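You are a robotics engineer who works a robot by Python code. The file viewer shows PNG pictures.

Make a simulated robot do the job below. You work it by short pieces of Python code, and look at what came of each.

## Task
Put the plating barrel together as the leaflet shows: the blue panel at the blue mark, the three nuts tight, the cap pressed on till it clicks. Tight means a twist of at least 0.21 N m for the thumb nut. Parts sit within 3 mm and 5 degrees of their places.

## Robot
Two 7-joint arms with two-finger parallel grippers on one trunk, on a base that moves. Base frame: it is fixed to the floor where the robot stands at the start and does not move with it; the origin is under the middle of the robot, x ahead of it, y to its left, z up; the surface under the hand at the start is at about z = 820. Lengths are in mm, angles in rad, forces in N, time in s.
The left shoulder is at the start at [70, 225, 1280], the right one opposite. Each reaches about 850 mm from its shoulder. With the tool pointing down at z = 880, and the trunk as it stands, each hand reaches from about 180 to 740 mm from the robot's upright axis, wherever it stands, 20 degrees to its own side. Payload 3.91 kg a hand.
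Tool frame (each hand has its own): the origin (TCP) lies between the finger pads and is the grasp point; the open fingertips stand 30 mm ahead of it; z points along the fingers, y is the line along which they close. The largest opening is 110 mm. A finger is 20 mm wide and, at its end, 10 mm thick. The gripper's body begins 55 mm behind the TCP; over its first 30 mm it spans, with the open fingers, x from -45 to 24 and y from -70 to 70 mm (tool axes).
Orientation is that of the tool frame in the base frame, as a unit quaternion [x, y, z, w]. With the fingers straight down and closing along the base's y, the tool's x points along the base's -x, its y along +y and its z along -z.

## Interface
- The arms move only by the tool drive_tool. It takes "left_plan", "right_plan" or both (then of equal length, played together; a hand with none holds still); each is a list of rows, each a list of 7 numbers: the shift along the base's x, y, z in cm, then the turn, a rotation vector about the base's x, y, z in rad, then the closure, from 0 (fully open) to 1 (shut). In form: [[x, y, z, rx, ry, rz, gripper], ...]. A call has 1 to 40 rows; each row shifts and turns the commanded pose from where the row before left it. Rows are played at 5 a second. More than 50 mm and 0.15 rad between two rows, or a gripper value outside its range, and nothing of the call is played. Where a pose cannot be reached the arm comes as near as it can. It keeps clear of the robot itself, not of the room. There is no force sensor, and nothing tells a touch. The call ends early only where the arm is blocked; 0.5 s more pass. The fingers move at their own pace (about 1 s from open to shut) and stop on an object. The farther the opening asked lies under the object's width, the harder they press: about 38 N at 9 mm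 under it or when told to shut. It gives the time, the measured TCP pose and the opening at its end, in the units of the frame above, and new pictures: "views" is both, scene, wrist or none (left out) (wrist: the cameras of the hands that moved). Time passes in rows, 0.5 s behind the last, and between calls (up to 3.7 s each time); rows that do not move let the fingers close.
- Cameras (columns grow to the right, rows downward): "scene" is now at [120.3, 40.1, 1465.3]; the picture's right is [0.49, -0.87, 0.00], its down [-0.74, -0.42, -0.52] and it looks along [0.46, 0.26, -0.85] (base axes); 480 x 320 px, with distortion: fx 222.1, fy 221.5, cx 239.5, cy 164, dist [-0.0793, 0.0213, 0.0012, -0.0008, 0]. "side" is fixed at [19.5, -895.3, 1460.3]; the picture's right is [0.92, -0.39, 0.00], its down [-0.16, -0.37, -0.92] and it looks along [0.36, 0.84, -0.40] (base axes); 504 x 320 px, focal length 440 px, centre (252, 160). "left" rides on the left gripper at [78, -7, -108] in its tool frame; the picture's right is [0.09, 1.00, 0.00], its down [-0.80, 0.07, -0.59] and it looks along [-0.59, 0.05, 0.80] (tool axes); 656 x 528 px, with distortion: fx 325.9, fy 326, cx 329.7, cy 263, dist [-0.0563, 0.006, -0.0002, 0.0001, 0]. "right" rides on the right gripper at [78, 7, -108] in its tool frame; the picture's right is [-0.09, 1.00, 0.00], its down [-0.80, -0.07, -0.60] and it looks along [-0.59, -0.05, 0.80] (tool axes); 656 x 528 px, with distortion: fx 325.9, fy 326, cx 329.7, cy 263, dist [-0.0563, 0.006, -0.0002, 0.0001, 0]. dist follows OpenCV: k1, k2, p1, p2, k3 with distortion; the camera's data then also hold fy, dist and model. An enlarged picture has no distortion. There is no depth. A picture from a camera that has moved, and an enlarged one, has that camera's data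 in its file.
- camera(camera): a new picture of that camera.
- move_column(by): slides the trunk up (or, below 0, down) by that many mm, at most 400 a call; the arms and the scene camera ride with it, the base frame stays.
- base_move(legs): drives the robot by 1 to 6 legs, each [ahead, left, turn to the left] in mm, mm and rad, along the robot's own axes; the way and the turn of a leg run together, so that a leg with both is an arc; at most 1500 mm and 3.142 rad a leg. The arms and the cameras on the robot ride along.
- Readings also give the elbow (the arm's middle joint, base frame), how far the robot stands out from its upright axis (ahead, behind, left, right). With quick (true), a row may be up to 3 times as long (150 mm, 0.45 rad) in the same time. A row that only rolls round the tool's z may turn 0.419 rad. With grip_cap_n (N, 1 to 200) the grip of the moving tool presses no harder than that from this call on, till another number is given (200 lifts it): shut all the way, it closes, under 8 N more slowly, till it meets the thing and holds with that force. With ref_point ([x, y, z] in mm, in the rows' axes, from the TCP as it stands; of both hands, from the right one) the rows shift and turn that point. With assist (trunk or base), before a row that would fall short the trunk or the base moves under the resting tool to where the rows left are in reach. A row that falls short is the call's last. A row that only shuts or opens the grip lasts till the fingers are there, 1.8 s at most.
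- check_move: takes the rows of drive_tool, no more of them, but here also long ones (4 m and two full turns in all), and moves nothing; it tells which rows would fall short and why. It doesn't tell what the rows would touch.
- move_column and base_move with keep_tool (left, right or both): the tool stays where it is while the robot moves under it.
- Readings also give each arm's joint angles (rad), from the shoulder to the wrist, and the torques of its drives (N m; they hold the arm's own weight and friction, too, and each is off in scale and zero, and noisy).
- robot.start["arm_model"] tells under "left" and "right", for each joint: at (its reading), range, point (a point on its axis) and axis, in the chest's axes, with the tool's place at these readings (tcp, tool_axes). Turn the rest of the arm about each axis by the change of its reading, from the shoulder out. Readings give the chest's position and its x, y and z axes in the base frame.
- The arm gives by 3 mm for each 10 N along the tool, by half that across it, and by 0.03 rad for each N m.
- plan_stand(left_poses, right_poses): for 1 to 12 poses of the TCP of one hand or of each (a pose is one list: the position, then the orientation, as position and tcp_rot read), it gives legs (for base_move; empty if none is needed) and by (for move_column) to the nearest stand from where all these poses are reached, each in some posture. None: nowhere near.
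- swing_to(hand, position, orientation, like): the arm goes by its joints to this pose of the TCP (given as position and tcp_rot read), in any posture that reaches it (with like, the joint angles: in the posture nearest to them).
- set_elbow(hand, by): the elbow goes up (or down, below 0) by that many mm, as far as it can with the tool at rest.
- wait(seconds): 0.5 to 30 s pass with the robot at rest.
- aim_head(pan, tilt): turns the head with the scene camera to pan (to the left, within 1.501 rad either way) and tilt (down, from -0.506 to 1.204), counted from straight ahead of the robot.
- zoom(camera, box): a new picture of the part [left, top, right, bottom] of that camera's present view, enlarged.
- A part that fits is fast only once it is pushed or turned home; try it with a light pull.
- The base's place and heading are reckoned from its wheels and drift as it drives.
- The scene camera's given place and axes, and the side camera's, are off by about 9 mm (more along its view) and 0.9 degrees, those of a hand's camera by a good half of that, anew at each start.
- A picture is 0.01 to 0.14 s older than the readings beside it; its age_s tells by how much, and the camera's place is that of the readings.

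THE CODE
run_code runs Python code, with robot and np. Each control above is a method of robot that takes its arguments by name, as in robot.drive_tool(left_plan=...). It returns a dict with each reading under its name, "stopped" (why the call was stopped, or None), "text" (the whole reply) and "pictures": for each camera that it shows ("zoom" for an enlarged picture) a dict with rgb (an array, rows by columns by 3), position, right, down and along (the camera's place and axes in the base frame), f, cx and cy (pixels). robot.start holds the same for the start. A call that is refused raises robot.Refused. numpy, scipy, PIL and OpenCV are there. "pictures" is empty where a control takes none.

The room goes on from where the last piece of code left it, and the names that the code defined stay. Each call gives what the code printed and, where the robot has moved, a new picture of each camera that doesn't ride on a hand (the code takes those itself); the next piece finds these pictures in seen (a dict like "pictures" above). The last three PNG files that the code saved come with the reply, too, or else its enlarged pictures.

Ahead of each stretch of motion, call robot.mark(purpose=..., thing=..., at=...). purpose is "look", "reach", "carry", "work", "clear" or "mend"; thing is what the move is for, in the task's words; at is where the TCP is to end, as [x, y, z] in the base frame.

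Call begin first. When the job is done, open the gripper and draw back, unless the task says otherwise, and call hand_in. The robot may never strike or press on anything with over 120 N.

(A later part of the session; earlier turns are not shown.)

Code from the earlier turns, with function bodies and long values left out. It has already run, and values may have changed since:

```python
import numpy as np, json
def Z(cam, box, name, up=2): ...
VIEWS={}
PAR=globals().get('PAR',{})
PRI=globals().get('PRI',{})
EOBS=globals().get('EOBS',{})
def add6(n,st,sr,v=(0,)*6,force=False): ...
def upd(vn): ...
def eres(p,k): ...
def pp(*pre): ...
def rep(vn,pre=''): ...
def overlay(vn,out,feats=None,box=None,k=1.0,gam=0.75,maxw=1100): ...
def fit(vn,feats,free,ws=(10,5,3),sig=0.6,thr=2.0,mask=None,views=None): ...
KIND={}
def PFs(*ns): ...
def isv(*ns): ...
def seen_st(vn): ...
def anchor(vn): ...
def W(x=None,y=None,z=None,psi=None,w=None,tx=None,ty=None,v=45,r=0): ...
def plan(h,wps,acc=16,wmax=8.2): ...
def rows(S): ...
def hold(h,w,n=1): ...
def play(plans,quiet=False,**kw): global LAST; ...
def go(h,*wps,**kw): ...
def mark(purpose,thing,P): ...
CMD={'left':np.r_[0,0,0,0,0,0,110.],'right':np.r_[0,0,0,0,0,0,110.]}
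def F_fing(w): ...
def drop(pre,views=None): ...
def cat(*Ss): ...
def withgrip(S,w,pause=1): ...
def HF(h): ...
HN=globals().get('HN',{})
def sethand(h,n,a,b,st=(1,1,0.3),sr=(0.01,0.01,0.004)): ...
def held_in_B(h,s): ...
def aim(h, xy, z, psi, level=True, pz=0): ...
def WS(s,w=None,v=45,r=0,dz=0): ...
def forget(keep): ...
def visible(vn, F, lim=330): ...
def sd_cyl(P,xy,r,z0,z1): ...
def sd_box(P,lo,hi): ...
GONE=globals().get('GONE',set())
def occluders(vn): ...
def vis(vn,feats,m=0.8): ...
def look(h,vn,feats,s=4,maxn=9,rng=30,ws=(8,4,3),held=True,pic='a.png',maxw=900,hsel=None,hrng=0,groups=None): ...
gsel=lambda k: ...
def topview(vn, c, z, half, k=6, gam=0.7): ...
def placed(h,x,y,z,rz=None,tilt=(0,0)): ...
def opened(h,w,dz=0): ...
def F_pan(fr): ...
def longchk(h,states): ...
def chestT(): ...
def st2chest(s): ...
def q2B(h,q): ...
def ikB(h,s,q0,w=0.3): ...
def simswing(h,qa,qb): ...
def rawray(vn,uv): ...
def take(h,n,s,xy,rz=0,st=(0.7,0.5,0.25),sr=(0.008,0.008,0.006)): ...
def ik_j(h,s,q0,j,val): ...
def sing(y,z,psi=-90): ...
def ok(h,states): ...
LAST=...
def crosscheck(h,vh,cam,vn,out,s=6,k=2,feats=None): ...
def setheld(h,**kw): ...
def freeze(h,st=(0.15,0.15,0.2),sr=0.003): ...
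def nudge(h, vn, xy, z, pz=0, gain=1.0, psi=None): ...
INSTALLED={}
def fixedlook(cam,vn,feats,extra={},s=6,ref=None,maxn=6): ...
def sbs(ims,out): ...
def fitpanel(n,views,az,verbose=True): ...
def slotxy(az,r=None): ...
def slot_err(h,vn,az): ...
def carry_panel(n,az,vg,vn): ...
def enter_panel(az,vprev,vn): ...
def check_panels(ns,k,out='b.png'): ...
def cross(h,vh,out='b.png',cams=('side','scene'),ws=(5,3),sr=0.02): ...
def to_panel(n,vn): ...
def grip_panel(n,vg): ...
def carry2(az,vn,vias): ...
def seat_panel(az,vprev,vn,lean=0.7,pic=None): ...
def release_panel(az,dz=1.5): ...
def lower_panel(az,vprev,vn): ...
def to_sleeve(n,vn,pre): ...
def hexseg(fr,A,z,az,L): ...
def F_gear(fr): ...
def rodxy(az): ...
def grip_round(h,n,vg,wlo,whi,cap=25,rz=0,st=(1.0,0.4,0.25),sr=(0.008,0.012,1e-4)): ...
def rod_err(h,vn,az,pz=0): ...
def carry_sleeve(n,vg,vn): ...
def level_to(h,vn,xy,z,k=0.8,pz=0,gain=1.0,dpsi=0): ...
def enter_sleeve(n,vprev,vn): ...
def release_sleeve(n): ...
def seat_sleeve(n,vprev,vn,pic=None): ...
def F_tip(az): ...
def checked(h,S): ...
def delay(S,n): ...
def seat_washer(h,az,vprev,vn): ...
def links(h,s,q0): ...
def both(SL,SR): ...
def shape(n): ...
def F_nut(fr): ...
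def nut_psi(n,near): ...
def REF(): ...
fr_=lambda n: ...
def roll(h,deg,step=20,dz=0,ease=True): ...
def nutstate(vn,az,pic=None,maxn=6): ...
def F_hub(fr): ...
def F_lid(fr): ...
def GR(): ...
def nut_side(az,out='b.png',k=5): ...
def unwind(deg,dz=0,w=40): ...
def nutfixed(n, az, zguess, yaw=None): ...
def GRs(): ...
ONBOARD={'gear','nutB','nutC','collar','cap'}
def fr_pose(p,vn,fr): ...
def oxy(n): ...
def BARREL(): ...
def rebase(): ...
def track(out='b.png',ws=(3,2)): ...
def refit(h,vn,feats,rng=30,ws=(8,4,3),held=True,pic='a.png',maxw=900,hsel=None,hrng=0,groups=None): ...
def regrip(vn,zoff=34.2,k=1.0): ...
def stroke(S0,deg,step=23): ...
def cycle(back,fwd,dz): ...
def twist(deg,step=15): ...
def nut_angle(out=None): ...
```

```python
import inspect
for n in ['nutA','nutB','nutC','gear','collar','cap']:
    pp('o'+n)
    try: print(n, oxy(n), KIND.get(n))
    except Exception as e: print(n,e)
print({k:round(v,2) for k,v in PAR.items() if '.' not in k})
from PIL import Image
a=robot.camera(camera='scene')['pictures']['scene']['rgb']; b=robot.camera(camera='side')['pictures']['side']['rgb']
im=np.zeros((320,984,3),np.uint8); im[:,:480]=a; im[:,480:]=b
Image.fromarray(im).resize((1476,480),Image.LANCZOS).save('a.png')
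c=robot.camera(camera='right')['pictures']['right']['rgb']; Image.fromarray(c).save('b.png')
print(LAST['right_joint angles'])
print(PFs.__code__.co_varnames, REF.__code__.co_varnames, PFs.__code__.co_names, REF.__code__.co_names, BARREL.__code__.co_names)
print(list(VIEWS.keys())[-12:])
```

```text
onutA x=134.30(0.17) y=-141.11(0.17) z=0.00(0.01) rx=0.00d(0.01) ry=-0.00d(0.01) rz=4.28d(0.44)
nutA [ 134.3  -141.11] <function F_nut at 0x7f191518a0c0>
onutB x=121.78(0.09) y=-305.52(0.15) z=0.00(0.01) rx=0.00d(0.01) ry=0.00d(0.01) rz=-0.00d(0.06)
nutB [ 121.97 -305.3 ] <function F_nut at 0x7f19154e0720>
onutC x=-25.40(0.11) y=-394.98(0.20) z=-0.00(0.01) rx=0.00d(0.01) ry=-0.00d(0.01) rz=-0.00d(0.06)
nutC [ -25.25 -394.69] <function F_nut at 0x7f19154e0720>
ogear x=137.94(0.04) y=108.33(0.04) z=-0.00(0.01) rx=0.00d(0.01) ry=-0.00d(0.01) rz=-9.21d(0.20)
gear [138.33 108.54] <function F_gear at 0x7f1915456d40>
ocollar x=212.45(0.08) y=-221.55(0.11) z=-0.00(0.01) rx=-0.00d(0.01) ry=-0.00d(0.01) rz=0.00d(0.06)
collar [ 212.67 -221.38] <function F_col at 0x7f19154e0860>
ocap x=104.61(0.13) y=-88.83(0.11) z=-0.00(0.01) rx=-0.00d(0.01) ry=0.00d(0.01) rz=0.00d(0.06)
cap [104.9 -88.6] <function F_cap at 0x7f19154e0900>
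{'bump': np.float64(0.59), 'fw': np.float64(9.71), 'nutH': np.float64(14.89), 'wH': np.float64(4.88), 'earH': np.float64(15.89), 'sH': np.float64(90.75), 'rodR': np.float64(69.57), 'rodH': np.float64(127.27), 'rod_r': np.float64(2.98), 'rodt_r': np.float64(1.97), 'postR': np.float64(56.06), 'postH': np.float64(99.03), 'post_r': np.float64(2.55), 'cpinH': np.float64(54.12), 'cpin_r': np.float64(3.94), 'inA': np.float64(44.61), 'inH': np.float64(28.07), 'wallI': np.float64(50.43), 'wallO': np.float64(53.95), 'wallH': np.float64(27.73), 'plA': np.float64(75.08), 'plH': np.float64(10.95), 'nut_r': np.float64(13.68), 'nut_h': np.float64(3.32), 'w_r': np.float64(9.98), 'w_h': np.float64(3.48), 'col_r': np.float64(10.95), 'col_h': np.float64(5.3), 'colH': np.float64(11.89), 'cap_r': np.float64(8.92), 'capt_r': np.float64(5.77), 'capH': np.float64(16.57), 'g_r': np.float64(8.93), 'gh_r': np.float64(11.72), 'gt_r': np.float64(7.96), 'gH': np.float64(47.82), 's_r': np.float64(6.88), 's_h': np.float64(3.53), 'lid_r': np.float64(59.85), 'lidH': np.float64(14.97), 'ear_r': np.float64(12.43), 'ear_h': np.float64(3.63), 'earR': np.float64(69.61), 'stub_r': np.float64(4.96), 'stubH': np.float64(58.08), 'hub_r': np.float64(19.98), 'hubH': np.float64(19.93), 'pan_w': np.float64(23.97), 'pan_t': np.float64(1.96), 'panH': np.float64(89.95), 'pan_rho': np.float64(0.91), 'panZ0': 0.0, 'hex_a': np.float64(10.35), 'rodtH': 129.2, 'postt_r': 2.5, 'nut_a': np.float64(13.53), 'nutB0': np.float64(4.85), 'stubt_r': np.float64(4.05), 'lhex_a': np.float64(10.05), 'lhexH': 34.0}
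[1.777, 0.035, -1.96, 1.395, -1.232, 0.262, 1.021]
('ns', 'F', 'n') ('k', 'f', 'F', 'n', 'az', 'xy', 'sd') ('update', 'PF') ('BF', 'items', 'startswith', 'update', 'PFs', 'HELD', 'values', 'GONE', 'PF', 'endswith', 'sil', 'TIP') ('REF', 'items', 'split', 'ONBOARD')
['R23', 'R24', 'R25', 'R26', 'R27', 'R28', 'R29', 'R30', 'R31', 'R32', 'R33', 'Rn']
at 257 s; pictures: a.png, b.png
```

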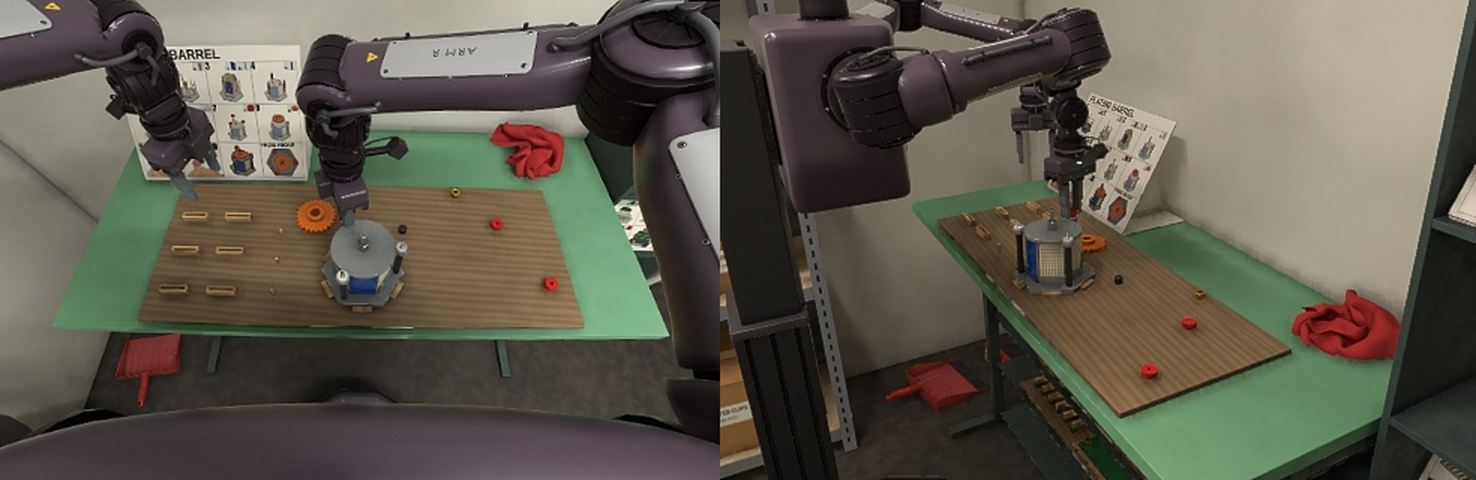

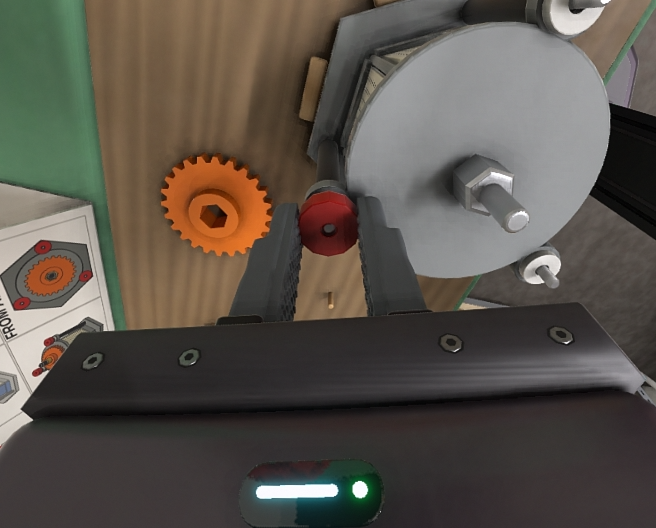

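```python
h='right'
S0=opened(h,44)
c=CMD[h].copy(); CMD[h]=S0[-1].copy()
S1=plan(h,[W(z=182,v=30,r=15),W(110,-150,165,-165,v=48,r=60),W(*oxy('nutB'),56,-100,46,v=45)])
CMD[h]=c
S=cat(S0,S1); print(len(S)); print(np.round(S,1))
print(robot.check_move(right_plan=rows(S))['text'][:400])
```

```text
25
[[  59.9   35.3  149.4 -251.3    0.     0.     0. ]
 [  59.9   35.3  149.4 -251.3    0.     0.    44. ]
 [  59.9   35.3  157.3 -251.3    0.     0.    44. ]
 [  60.3   33.8  178.4 -250.6    0.     0.    44. ]
 [  63.4   22.4  180.8 -245.3    0.     0.    44. ]
 [  67.8    6.1  179.3 -237.7    0.     0.    44. ]
 [  72.4  -10.9  177.8 -229.8    0.     0.    44. ]
 [  77.   -27.9  176.2 -221.9    0.     0.    44. ]
 [  81.6  -44.9  174.6 -214.     0.     0.    44. ]
 [  86.2  -61.9  173.1 -206.     0.     0.    44. ]
 [  90.8  -78.9  171.5 -198.1    0.     0.    44. ]
 [  95.4  -95.9  170.  -190.2    0.     0.    44. ]
 [ 100.  -112.9  168.4 -182.3    0.     0.    44. ]
 [ 104.6 -129.9  166.8 -174.3    0.     0.    44. ]
 [ 108.5 -147.4  162.6 -166.4    0.     0.    44.1]
 [ 111.1 -165.6  153.7 -158.5    0.     0.    44.2]
 [ 112.7 -184.5  140.8 -150.6    0.     0.    44.4]
 [ 114.1 -203.4  127.5 -142.7    0.     0.    44.7]
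 [ 115.6 -222.3  114.2 -134.7    0.     0.    44.9]
 [ 117.  -241.3  101.  -126.8    0.     0.    45.2]
 [ 118.5 -260.2   87.7 -118.9    0.     0.    45.4]
 [ 119.9 -278.9   74.5 -111.     0.     0.    45.7]
 [ 121.1 -293.5   64.3 -105.     0.     0.    45.8]
 [ 121.7 -302.2   58.1 -101.3    0.     0.    46. ]
 [ 122.  -305.3   56.  -100.     0.     0.    46. ]]
every row is in reach
at 257 s; pictures: scene, side
```

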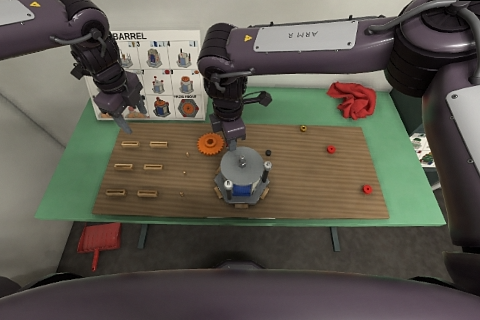

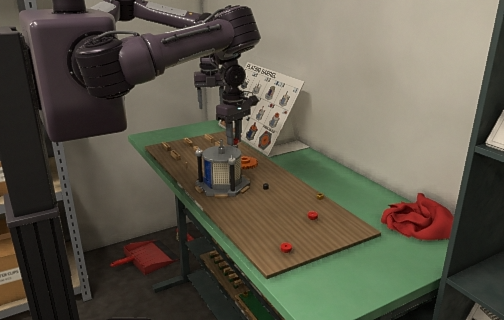

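```python
mark('clear','thumb nut',[60,35,182])
play({h:S[:4]},quiet=True,grip_cap_n=200) if False else None
mark('reach','thumb nut',[*oxy('nutB'),56])
play({h:S})
placed('right',*rodxy(30),115.6,rz=0.0); GONE.add('nutA'); INSTALLED['nutA']=30
KIND['nutB']=F_nut; KIND['nutC']=F_nut
for n in ['nutB','nutC']: PRI['o'+n+'.rz']=(0,1.0)
print(PRI['onutB.x'],PRI['onutB.z'])
im=robot.camera(camera='right')['pictures']['right']['rgb']; Image.fromarray(im).save('a.png')
```

```text
right t 264.4 read [ 120.98 -304.85   57.12  -99.95    0.3    -0.01] read-cmd [-0.99  0.46  1.12  0.05  0.3  -0.01] w 45.7 
   q [1.63, 0.712, -2.143, 1.306, -1.054, 0.178, -2.335] tq [16.23, -0.13, 5.67, -0.58, -0.15, 0.17, 0.02] stopped None
(np.float64(121.23110453691109), 0.4) (0.0, 0.01)
at 264 s; pictures: scene, side, a.png
```

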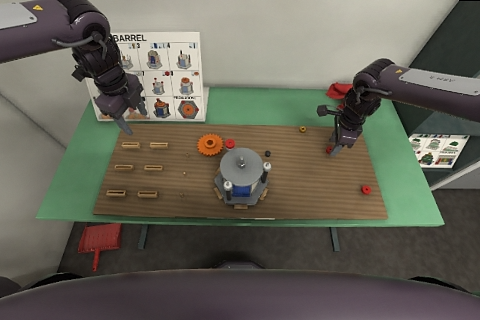

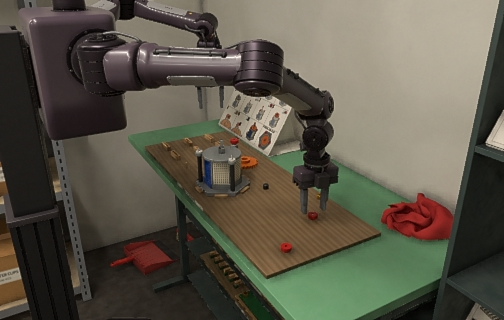

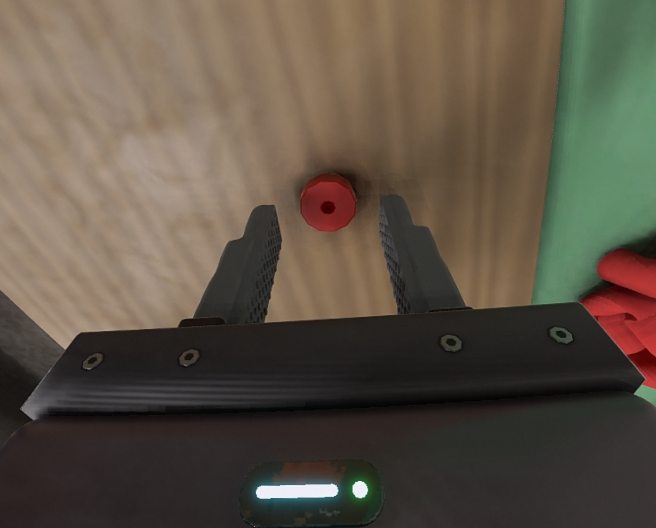

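```python
print(EOBS and sorted(set(k[0] for k in EOBS if 'nutB' in k[1])))
drop('nutB_')
for n in ['nutB']:
    x,y=PAR['o'+n+'.x'],PAR['o'+n+'.y']; add6('o'+n,(0.15,0.15,0.01),(1e-4,1e-4,1.0),(x,y,0,0,0,0),force=True)
look('right','R34',PFs(['nutB']),s=4)
def fit_nut_rz(n,vn):
    best=None; ks=[vn+'.'+a for a in['x','y','z','rx','ry','rz']]; p0={k:PAR[k] for k in ks}
    for rz in (-15,-10,-5,0,5,10):
        PAR.update(p0); PAR['o'+n+'.rz']=np.radians(rz); drop('',[vn])
        Fs=vis(vn,PFs([n])); fit(vn,Fs,lambda k:k.startswith(vn+'.') or k=='o'+n+'.rz',ws=(4,3,2))
        r=np.concatenate([eres(PAR,k) for k in EOBS if k[0]==vn]); sc=np.exp(-0.5*(r/0.5)**2).sum()
        print(rz,'->',round(np.degrees(PAR['o'+n+'.rz']),2),round(sc,1),len(r))
        if best is None or sc>best[0]: best=(sc,{k:PAR[k] for k in ks+['o'+n+'.rz']},{k:EOBS[k] for k in EOBS if k[0]==vn})
    drop('',[vn]); PAR.update(best[1]); EOBS.update(best[2]); upd(vn)
    print('rz',np.degrees(PAR['o'+n+'.rz']),'seen',seen_st(vn))
print(isv)
fit_nut_rz('nutB','R34'); overlay('R34','a.png',maxw=900)
```

```text
['D0', 'L0', 'L54', 'L55', 'L56', 'R0', 'R1', 'R10', 'R18', 'R19', 'R9', 'S0']
Traceback (most recent call last):
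  File "code133", line 5, in <module>
    look('right','R34',PFs(['nutB']),s=4)
                       ~~~^^^^^^^^^^
  File "code15", line 38, in PF
    def PF(n): return {n+'_'+k:F for k,F in KIND[n]('B:o'+n).items()}
                                            ~~~~^^^
TypeError: unhashable type: 'list'
at 264 s; pictures: none, as the robot has not moved
```

```python
look('right','R34',PFs('nutB'),s=4)
def fit_nut_rz(n,vn):
    best=None; ks=[vn+'.'+a for a in['x','y','z','rx','ry','rz']]; p0={k:PAR[k] for k in ks}
    for rz in (-15,-10,-5,0,5,10):
        PAR.update(p0); PAR['o'+n+'.rz']=np.radians(rz); drop('',[vn])
        Fs=vis(vn,PFs(n)); fit(vn,Fs,lambda k:k.startswith(vn+'.') or k=='o'+n+'.rz',ws=(4,3,2))
        r=np.concatenate([eres(PAR,k) for k in EOBS if k[0]==vn]); sc=np.exp(-0.5*(r/0.5)**2).sum()
        print(rz,'->',round(np.degrees(PAR['o'+n+'.rz']),2),round(sc,1),len(r))
        if best is None or sc>best[0]: best=(sc,{k:PAR[k] for k in ks+['o'+n+'.rz']},{k:EOBS[k] for k in EOBS if k[0]==vn})
    drop('',[vn]); PAR.update(best[1]); EOBS.update(best[2]); upd(vn)
    print('rz',np.degrees(PAR['o'+n+'.rz']),'seen',seen_st(vn))
print(isv, isv('R34'))
fit_nut_rz('nutB','R34'); overlay('R34','a.png',maxw=900)
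```

```text
n 70 med 1.1 inl 0.46 sig [0.09 0.12 0.18]
seen [ 122.2  -305.94   56.2   -99.97    0.27   -0.  ] seen-cmd [ 0.23 -0.63  0.2   0.03  0.27 -0.  ]
<function isv at 0x7f191548ac00> <function isv.<locals>.<lambda> at 0x7f191501d440>
-15 -> -17.48 70.9 79
-10 -> -17.5 70.9 79
-5 -> -1.63 26.5 67
0 -> -2.38 21.1 69
5 -> 12.51 66.1 74
10 -> 12.51 70.9 79
rz -17.484070714246947 seen [ 122.23 -306.1    55.88  -99.98    0.25   -0.  ]
at 264 s; pictures: a.png
```

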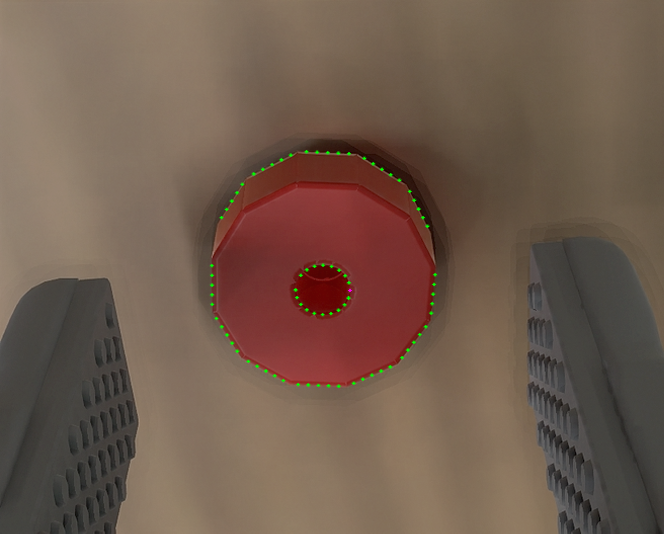

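```python
anchor('R34'); ps=nut_psi('nutB',-105); print(ps)
go('right',W(*oxy('nutB'),34.5,ps,38,0,0,v=14))
look('right','R35',PFs('nutB'),s=4); print(oxy('nutB'))
```

```text
seen [ 122.23 -306.1    55.88  -99.98    0.25   -0.  ] seen-cmd [ 0.27 -0.79 -0.12  0.02  0.25 -0.  ] seen-read [ 1.26 -1.25 -1.24 -0.03 -0.05  0.01]
-107.48407071424694
right t 265.5 read [ 122.44 -305.12   34.52 -107.42   -0.11   -0.02] read-cmd [ 0.48  0.18  0.02  0.06 -0.11 -0.02] w 38.3 
   q [1.567, 0.691, -2.122, 1.257, -1.035, 0.155, -2.22] tq [16.16, -0.01, 5.72, -0.34, -0.16, 0.2, 0.0] stopped None
n 80 med 0.27 inl 1.0 sig [0.05 0.06 0.08]
seen [ 122.41 -305.08   34.44 -107.44   -0.26    0.01] seen-cmd [ 0.45  0.23 -0.06  0.04 -0.26  0.01]
[ 121.97 -305.3 ]
at 265 s; pictures: scene, side, a.png
```

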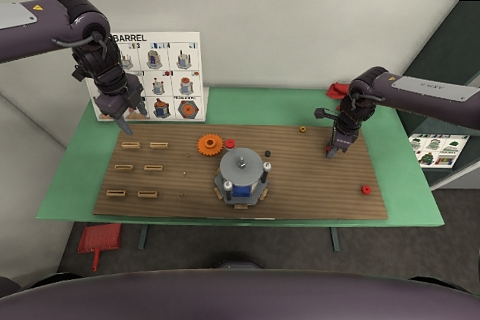

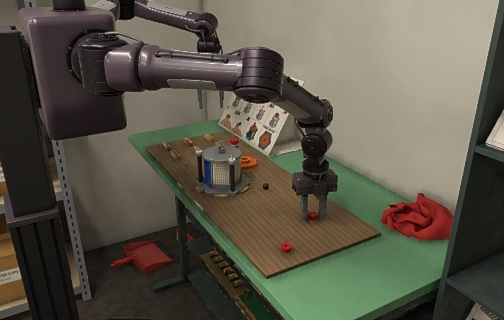

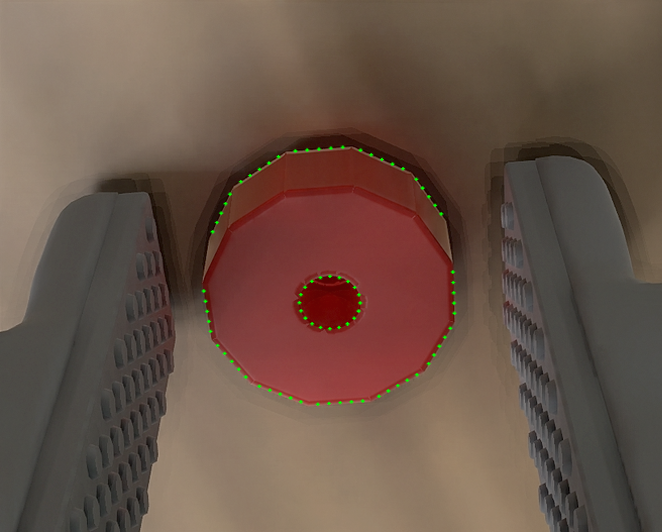

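```python
grip_round('right','nutB','R35',24,28,cap=18,rz=PAR['onutB.rz'],sr=(0.008,0.012,0.01))
ONBOARD.discard('nutB')
tgt=aim('right',rodxy(270),134.5,-40); print(tgt, rodxy(270))
mark('carry','thumb nut',tgt[:3])
S=plan('right',[W(z=70,v=30,r=30),W(40,-150,180,-62,v=48,r=40),W(tgt[0],tgt[1]-2,tgt[2]+7,-40,v=25,r=6),WS(tgt,v=10)])
print(np.round(S,1)); print(robot.check_move(right_plan=rows(S))['text'][:400])
```

```text
seen [ 122.41 -305.08   34.44 -107.44   -0.26    0.01] seen-cmd [ 0.45  0.23 -0.06  0.04 -0.26  0.01] seen-read [-0.03  0.05 -0.08 -0.02 -0.15  0.04]
w 26.0
hnutB x=0.20(0.00) y=-0.04(0.00) z=-34.44(0.00) rx=-0.07d(0.00) ry=0.25d(0.00) rz=89.96d(0.00)
[ -0.27 -69.35 168.94 -40.    -0.11  -0.24] [ -0.   -69.57]
[[ 122.4 -305.1   34.4 -107.4   -0.3    0.     0. ]
 [ 122.4 -305.    42.6 -107.4   -0.3    0.     0. ]
 [ 120.6 -301.6   64.8 -106.4   -0.3    0.     0. ]
 [ 112.1 -285.7   83.7 -101.8   -0.3    0.     0. ]
 [  98.8 -260.7  101.5  -94.4   -0.3    0.     0. ]
 [  84.2 -233.2  121.   -86.4   -0.3    0.     0. ]
 [  69.7 -205.8  140.4  -78.4   -0.3    0.     0. ]
 [  55.1 -178.4  159.9  -70.3   -0.3    0.     0. ]
 [  40.6 -151.   175.9  -62.4   -0.3    0.     0. ]
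 [  28.  -126.6  178.8  -55.4   -0.3    0.     0. ]
 [  16.8 -104.8  177.7  -49.3   -0.3    0.     0. ]
 [   6.7  -84.9  176.6  -43.8   -0.3    0.     0. ]
 [   0.5  -72.6  175.4  -40.4   -0.2   -0.     0. ]
 [  -0.3  -69.3  168.9  -40.    -0.1   -0.2    0. ]]
every row is in reach
at 267 s; pictures: scene, side
```

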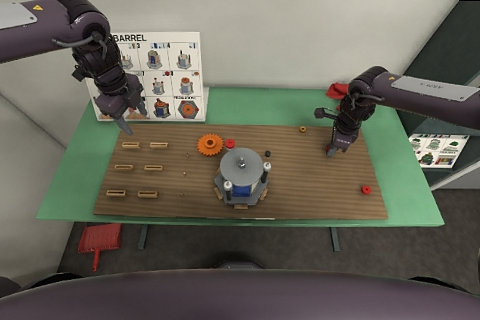

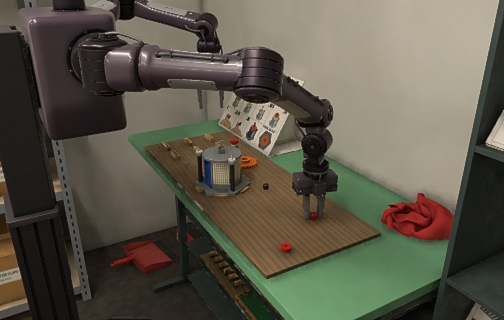

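```python
play({'right':S})
look('right','R36',REF(),s=4); rod_err('right','R36',270)
```

```text
right t 271.1 read [ -0.3  -69.54 169.13 -39.9    0.13   0.1 ] read-cmd [-0.03 -0.19  0.19  0.1   0.25  0.33] w 25.7 
   q [1.881, 0.429, -1.97, 1.901, -1.225, 0.178, -2.564] tq [13.97, 0.91, 6.17, -0.08, 0.02, 0.05, -0.03] stopped None
hnutB x=0.21(0.11) y=-0.15(0.07) z=-34.29(0.14) rx=-0.18d(0.32) ry=0.11d(0.32) rz=90.07d(0.44)
part foot [ -0.76 -69.61 135.17] tilt [0.05 0.06] yaw 50.14
n 314 med 0.56 inl 0.72 sig [0.02 0.02 0.03]
seen [ -0.92 -69.43 169.46 -39.93   0.12  -0.14] seen-cmd [-0.65 -0.09  0.51  0.07  0.24  0.09]
rod err [-0.76 -0.04] foot z 135.17 tilt [ 0.06 -0.05]
at 271 s; pictures: scene, side, a.png
```

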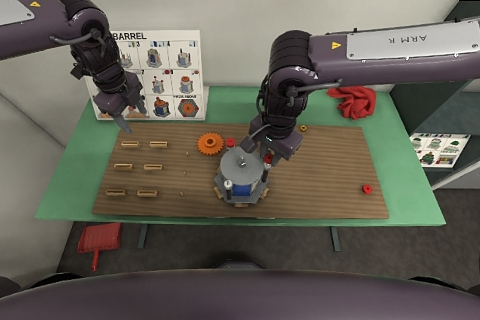

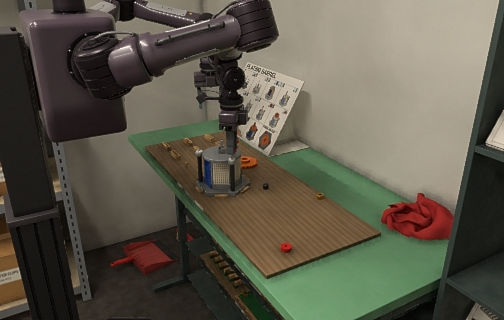

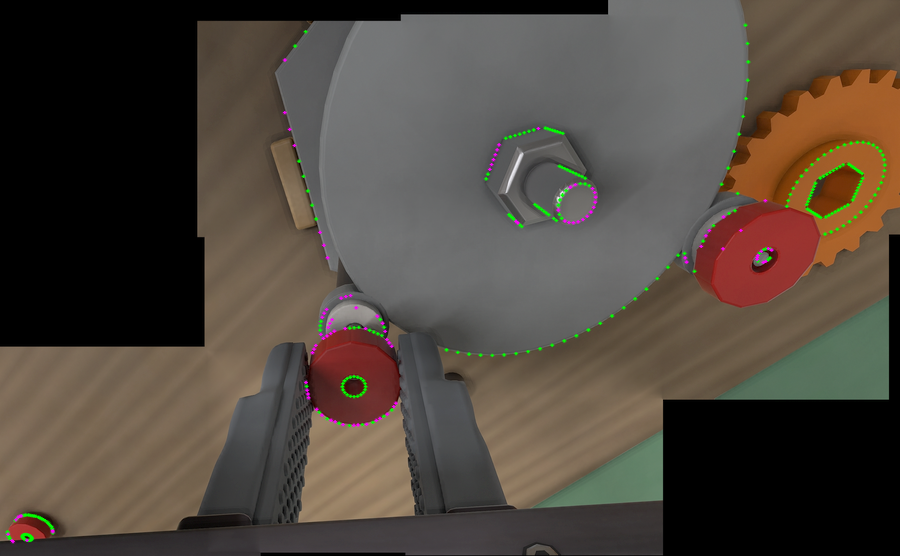

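```python
refit('right','R36',BARREL(),maxw=1300); rod_err('right','R36',270); rep('R36')
```

```text
hnutB x=0.16(0.11) y=-0.23(0.07) z=-34.21(0.14) rx=-0.40d(0.32) ry=0.16d(0.32) rz=90.43d(0.44)
part foot [ -0.81 -69.7  135.7 ] tilt [-0.12  0.56] yaw 50.59
n 164 med 0.67 inl 0.65 sig [0.05 0.03 0.05]
seen [ -0.67 -69.47 169.92 -39.84   0.08   0.18] seen-cmd [-0.4  -0.13  0.97  0.16  0.2   0.42]
rod err [-0.81 -0.13] foot z 135.70 tilt [0.56 0.12]
R36 pl180:3/0.6/0.6 pl240:12/-0.7/1.1 wA_o:8/0.2/1.3 wA_h:3/2.2/2.2 wB_o:8/-1.3/1.6 lid_o:31/0.3/0.4 lid_sl:9/-1.0/1.0 lid_sr:10/0.1/0.1 lid_eo30:4/-1.0/1.5 lid_eo270:6/-1.7/1.7 lid_st:24/0.6/0.7 lid_hx-1:8/-0.1/0.5 lid_hx1:8/0.1/0.1 lid_hb150:8/-0.1/0.4 lid_hb210:8/0.8/0.8 tip30:14/1.0/1.3 held_h:20/-0.4/0.4 held_b30:3/1.2/1.5 held_b60:5/-0.3/0.5 held_b90:4/0.5/0.5 held_b120:4/0.4/1.8 held_b150:2/-1.5/1.5 held_f180:5/-1.7/1.7 held_f210:3/0.5/1.9 held_f240:5/0.2/1.6 held_f270:5/-0.1/1.8 held_f300:5/-0.7/1.6 held_f330:3/-2.9/2.9
at 271 s; pictures: a.png
```

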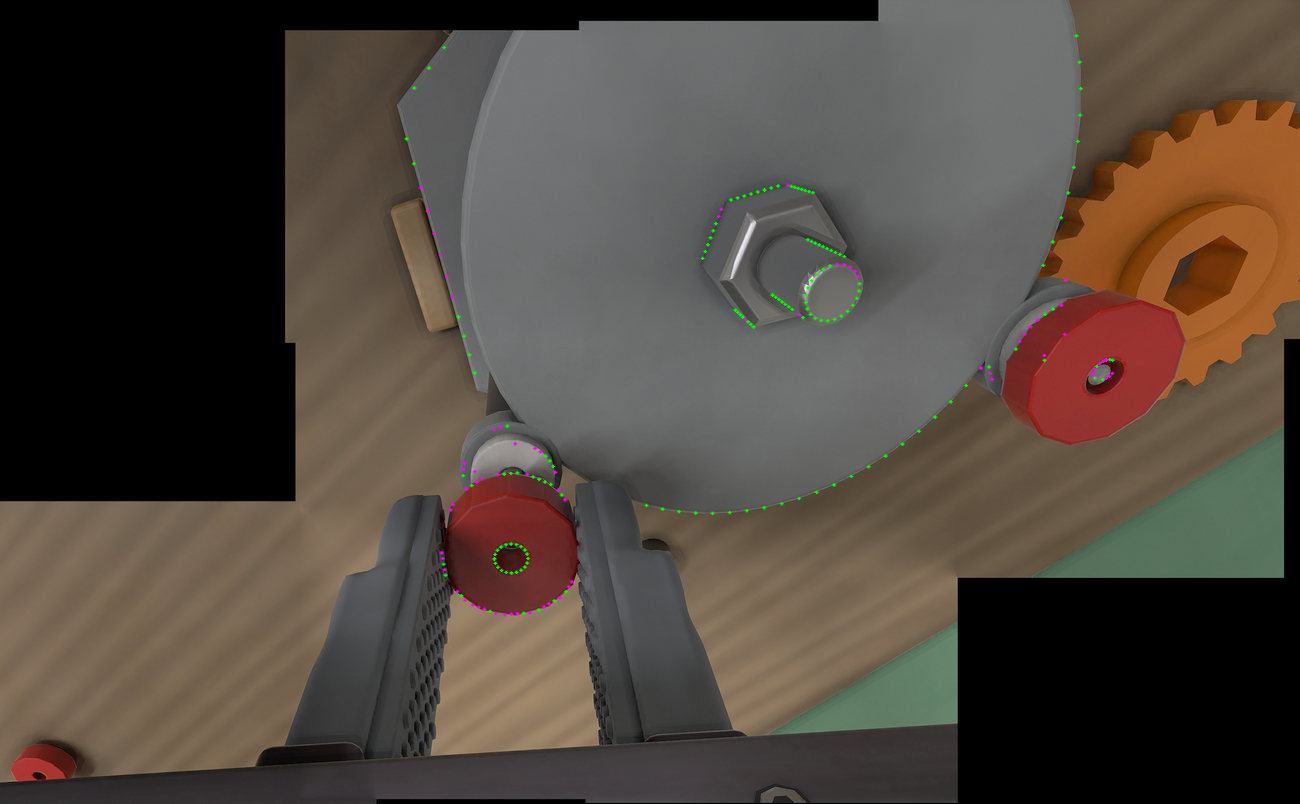

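```python
Z('right',[280,160,380,270],'a.png')
```

```text
at 271 s; pictures: a.png
```

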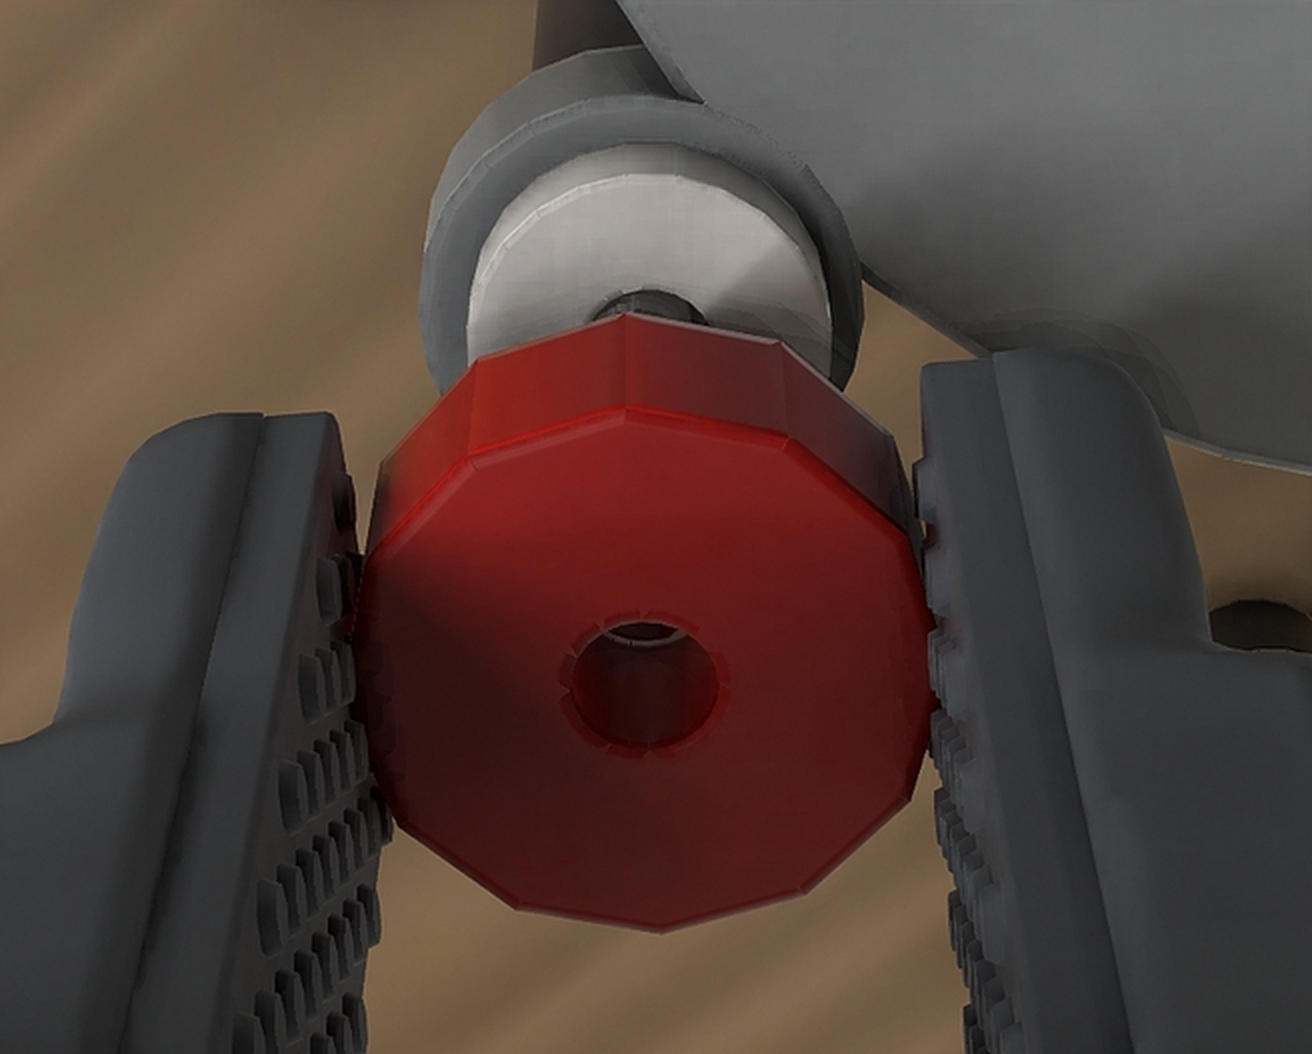

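```python
n=HN['right']; print(n,[PRI[n+'.'+a] for a in ['x','y','z','rx','ry','rz']])
PAR[n+'.rz']=np.radians(103); PRI[n+'.rz']=(np.radians(103),0.2)
for a in ['x','y','z','rx','ry']: PAR[n+'.'+a]=PRI[n+'.'+a][0]
drop('held')
refit('right','R36',BARREL(),maxw=1300); rod_err('right','R36',270); rep('R36')
```

```text
hnutB [(0.19805632419180405, 1.0), (-0.03928181834231684, 0.4), (-34.44301291373301, 0.25), (-0.0011405010361804362, 0.008), (0.004419272774139052, 0.012), (1.5701009348116952, 0.01)]
hnutB x=0.44(0.09) y=-0.10(0.06) z=-34.56(0.11) rx=-0.13d(0.29) ry=-0.10d(0.28) rz=102.53d(0.42)
part foot [ -0.51 -69.78 135.35] tilt [-0.08  0.19] yaw 62.69
n 164 med 0.67 inl 0.65 sig [0.05 0.03 0.05]
seen [ -0.67 -69.47 169.92 -39.84   0.08   0.18] seen-cmd [-0.4  -0.13  0.97  0.16  0.2   0.42]
rod err [-0.51 -0.21] foot z 135.35 tilt [0.19 0.08]
R36 pl180:3/0.6/0.6 pl240:12/-0.7/1.1 wA_o:8/0.2/1.3 wA_h:3/2.2/2.2 wB_o:8/-1.3/1.6 lid_o:31/0.3/0.4 lid_sl:9/-1.0/1.0 lid_sr:10/0.1/0.1 lid_eo30:4/-1.0/1.5 lid_eo270:6/-1.7/1.7 lid_st:24/0.6/0.7 lid_hx-1:8/-0.1/0.5 lid_hx1:8/0.1/0.1 lid_hb150:8/-0.1/0.4 lid_hb210:8/0.8/0.8 tip30:14/1.0/1.3 held_h:20/-0.4/0.4 held_b30:5/1.0/1.0 held_b60:5/-0.5/0.5 held_b90:5/1.4/1.4 held_b120:5/0.5/0.5 held_f180:5/-0.2/0.4 held_f210:5/-0.2/0.2 held_f240:5/0.2/0.2 held_f270:5/0.2/0.2 held_f300:5/-0.0/0.2
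at 271 s; pictures: a.png
```

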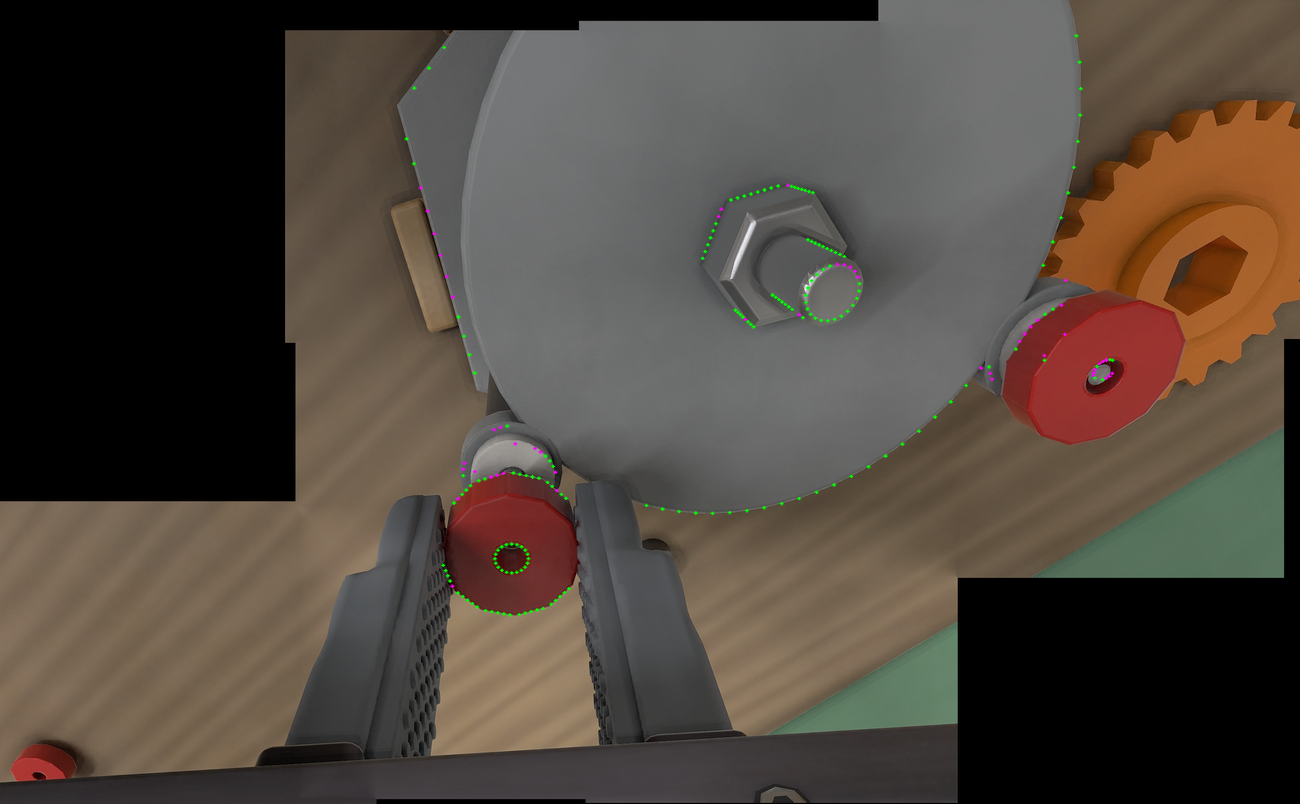

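```python
t=level_to('right','R36',rodxy(270),124.5); print(t)
t1=t.copy(); t1[2]=CMD['right'][2]-3.5
go('right',WS(t1,v=5,r=1),WS(t,v=5))
look('right','R37',BARREL(),s=4); rod_err('right','R37',270); nutfixed('nutB',270,124.5)
```

```text
[ -0.26 -69.3  159.06 -39.84   0.15   0.03]
right t 272.1 read [ -0.05 -68.16 158.53 -39.9    0.13   0.1 ] read-cmd [ 0.21  1.14 -0.53 -0.06 -0.02  0.07] w 25.7 
   q [1.859, 0.421, -1.983, 1.888, -1.21, 0.157, -2.569] tq [14.21, 0.35, 6.28, -0.71, 0.0, -0.02, -0.05] stopped None
hnutB x=0.29(0.08) y=-0.10(0.05) z=-34.44(0.10) rx=-0.09d(0.29) ry=0.21d(0.28) rz=103.30d(0.40)
part foot [ -0.53 -69.48 124.72] tilt [0.19 0.39] yaw 63.42
n 151 med 0.65 inl 0.63 sig [0.04 0.02 0.05]
seen [ -0.59 -69.3  159.16 -39.88   0.13   0.17] seen-cmd [-0.33 -0.    0.1  -0.03 -0.02  0.14]
rod err [-0.53  0.09] foot z 124.72 tilt [ 0.39 -0.19]
side: nut foot 124.60 Dp x_o:10/0.1/0.9 x_b:7/0.4/1.0 x_t:5/-0.1/0.1
at 272 s; pictures: scene, side, a.png, b.png
```

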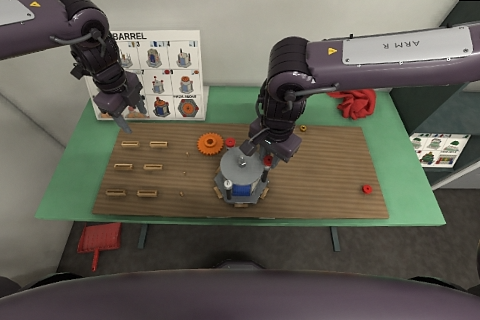

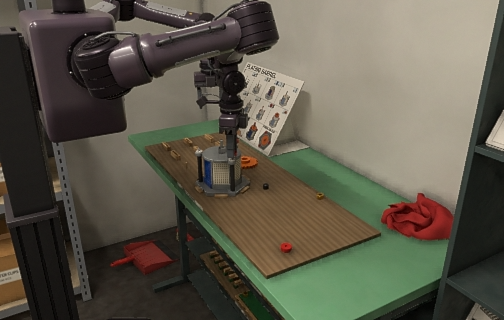

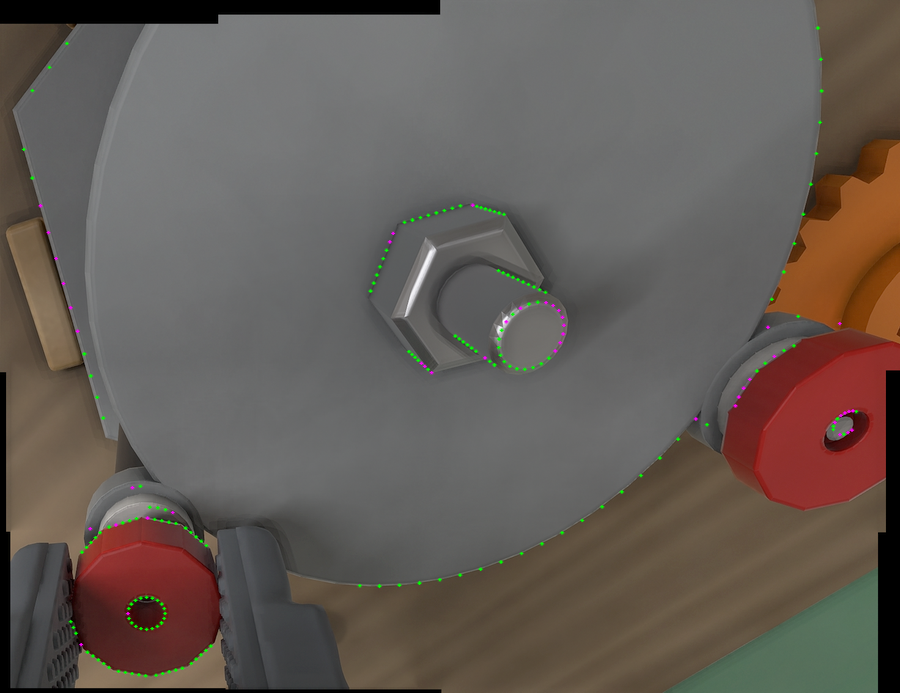

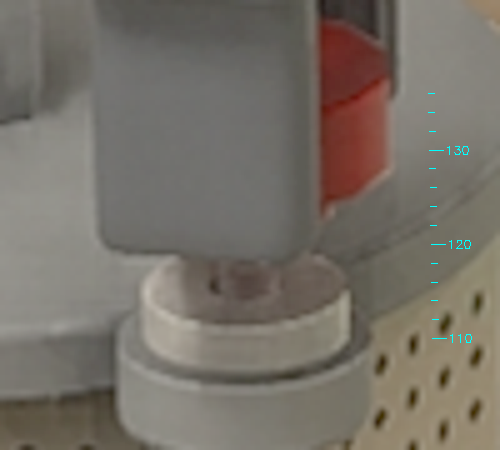

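```python
t=level_to('right','R37',rodxy(270),119.3,gain=0.8); print(t)
go('right',WS(t,v=4))
look('right','R38',BARREL(),s=4); rod_err('right','R38',270)
```

```text
[ -0.35 -69.28 153.74 -39.88  -0.03  -0.14]
right t 272.8 read [ -0.27 -69.14 153.73 -39.9    0.06  -0.37] read-cmd [ 0.09  0.14 -0.01 -0.03  0.09 -0.23] w 25.6 
   q [1.852, 0.419, -1.988, 1.89, -1.204, 0.14, -2.567] tq [12.92, 0.65, 5.31, -0.4, 0.2, -0.08, 0.0] stopped None
hnutB x=0.20(0.09) y=-0.13(0.05) z=-34.31(0.10) rx=-0.26d(0.29) ry=0.21d(0.28) rz=100.58d(0.42)
part foot [ -0.55 -69.76 119.66] tilt [ 0.04 -0.13] yaw 60.98
n 161 med 0.61 inl 0.61 sig [0.04 0.02 0.05]
seen [ -0.89 -69.59 153.96 -39.6    0.11  -0.45] seen-cmd [-0.54 -0.31  0.22  0.28  0.13 -0.31]
rod err [-0.55 -0.18] foot z 119.66 tilt [-0.13 -0.04]
at 273 s; pictures: scene, side, a.png
```

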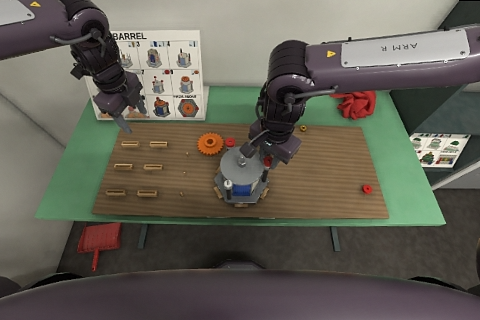

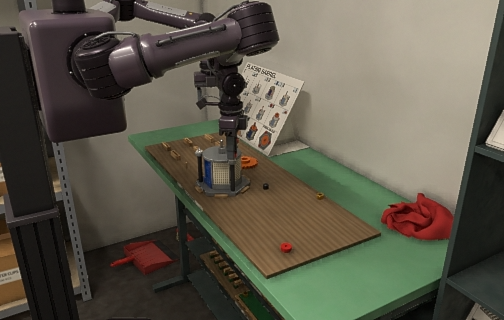

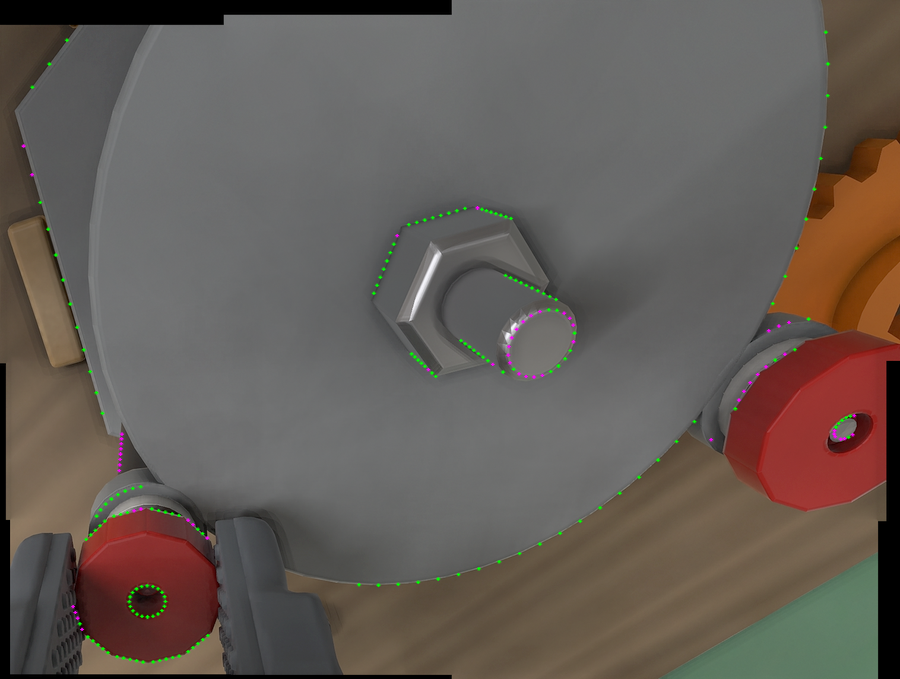

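```python
mark('work','thumb nut',[*rodxy(270),149.5])
play({'right':checked('right',roll('right',-305,23.5,dz=-0.7))},grip_cap_n=18); TURN=305
look('right','R39',BARREL(),s=4); rod_err('right','R39',270); nutfixed('nutB',270,119)
```

```text
right t 276.4 read [  -0.84  -69.78  152.13 -345.23    0.47   -0.39] read-cmd [-0.49 -0.5  -0.91 -0.36  0.37 -0.28] w 25.7 
   q [1.789, 0.443, -1.923, 1.88, -1.258, 0.101, 2.737] tq [12.79, 0.79, 5.48, 0.09, 0.0, -0.12, 0.04] stopped None
hnutB x=0.26(0.09) y=-0.17(0.05) z=-34.50(0.10) rx=-0.36d(0.29) ry=1.13d(0.28) rz=99.41d(0.40)
part foot [ -1.35 -70.22 118.34] tilt [-0.06  0.48] yaw 114.41
n 282 med 0.81 inl 0.56 sig [0.06 0.04 0.04]
seen [  -1.96  -70.48  152.83 -345.      0.58   -0.51] seen-cmd [-1.61 -1.2  -0.21 -0.13  0.48 -0.41]
rod err [-1.35 -0.65] foot z 118.34 tilt [0.48 0.06]
side: nut foot 118.97 Dp x_o:11/-0.1/0.2 x_h:12/0.3/0.3 x_b:11/0.3/0.3 x_t:11/0.1/0.3
at 276 s; pictures: scene, side, a.png, b.png
```

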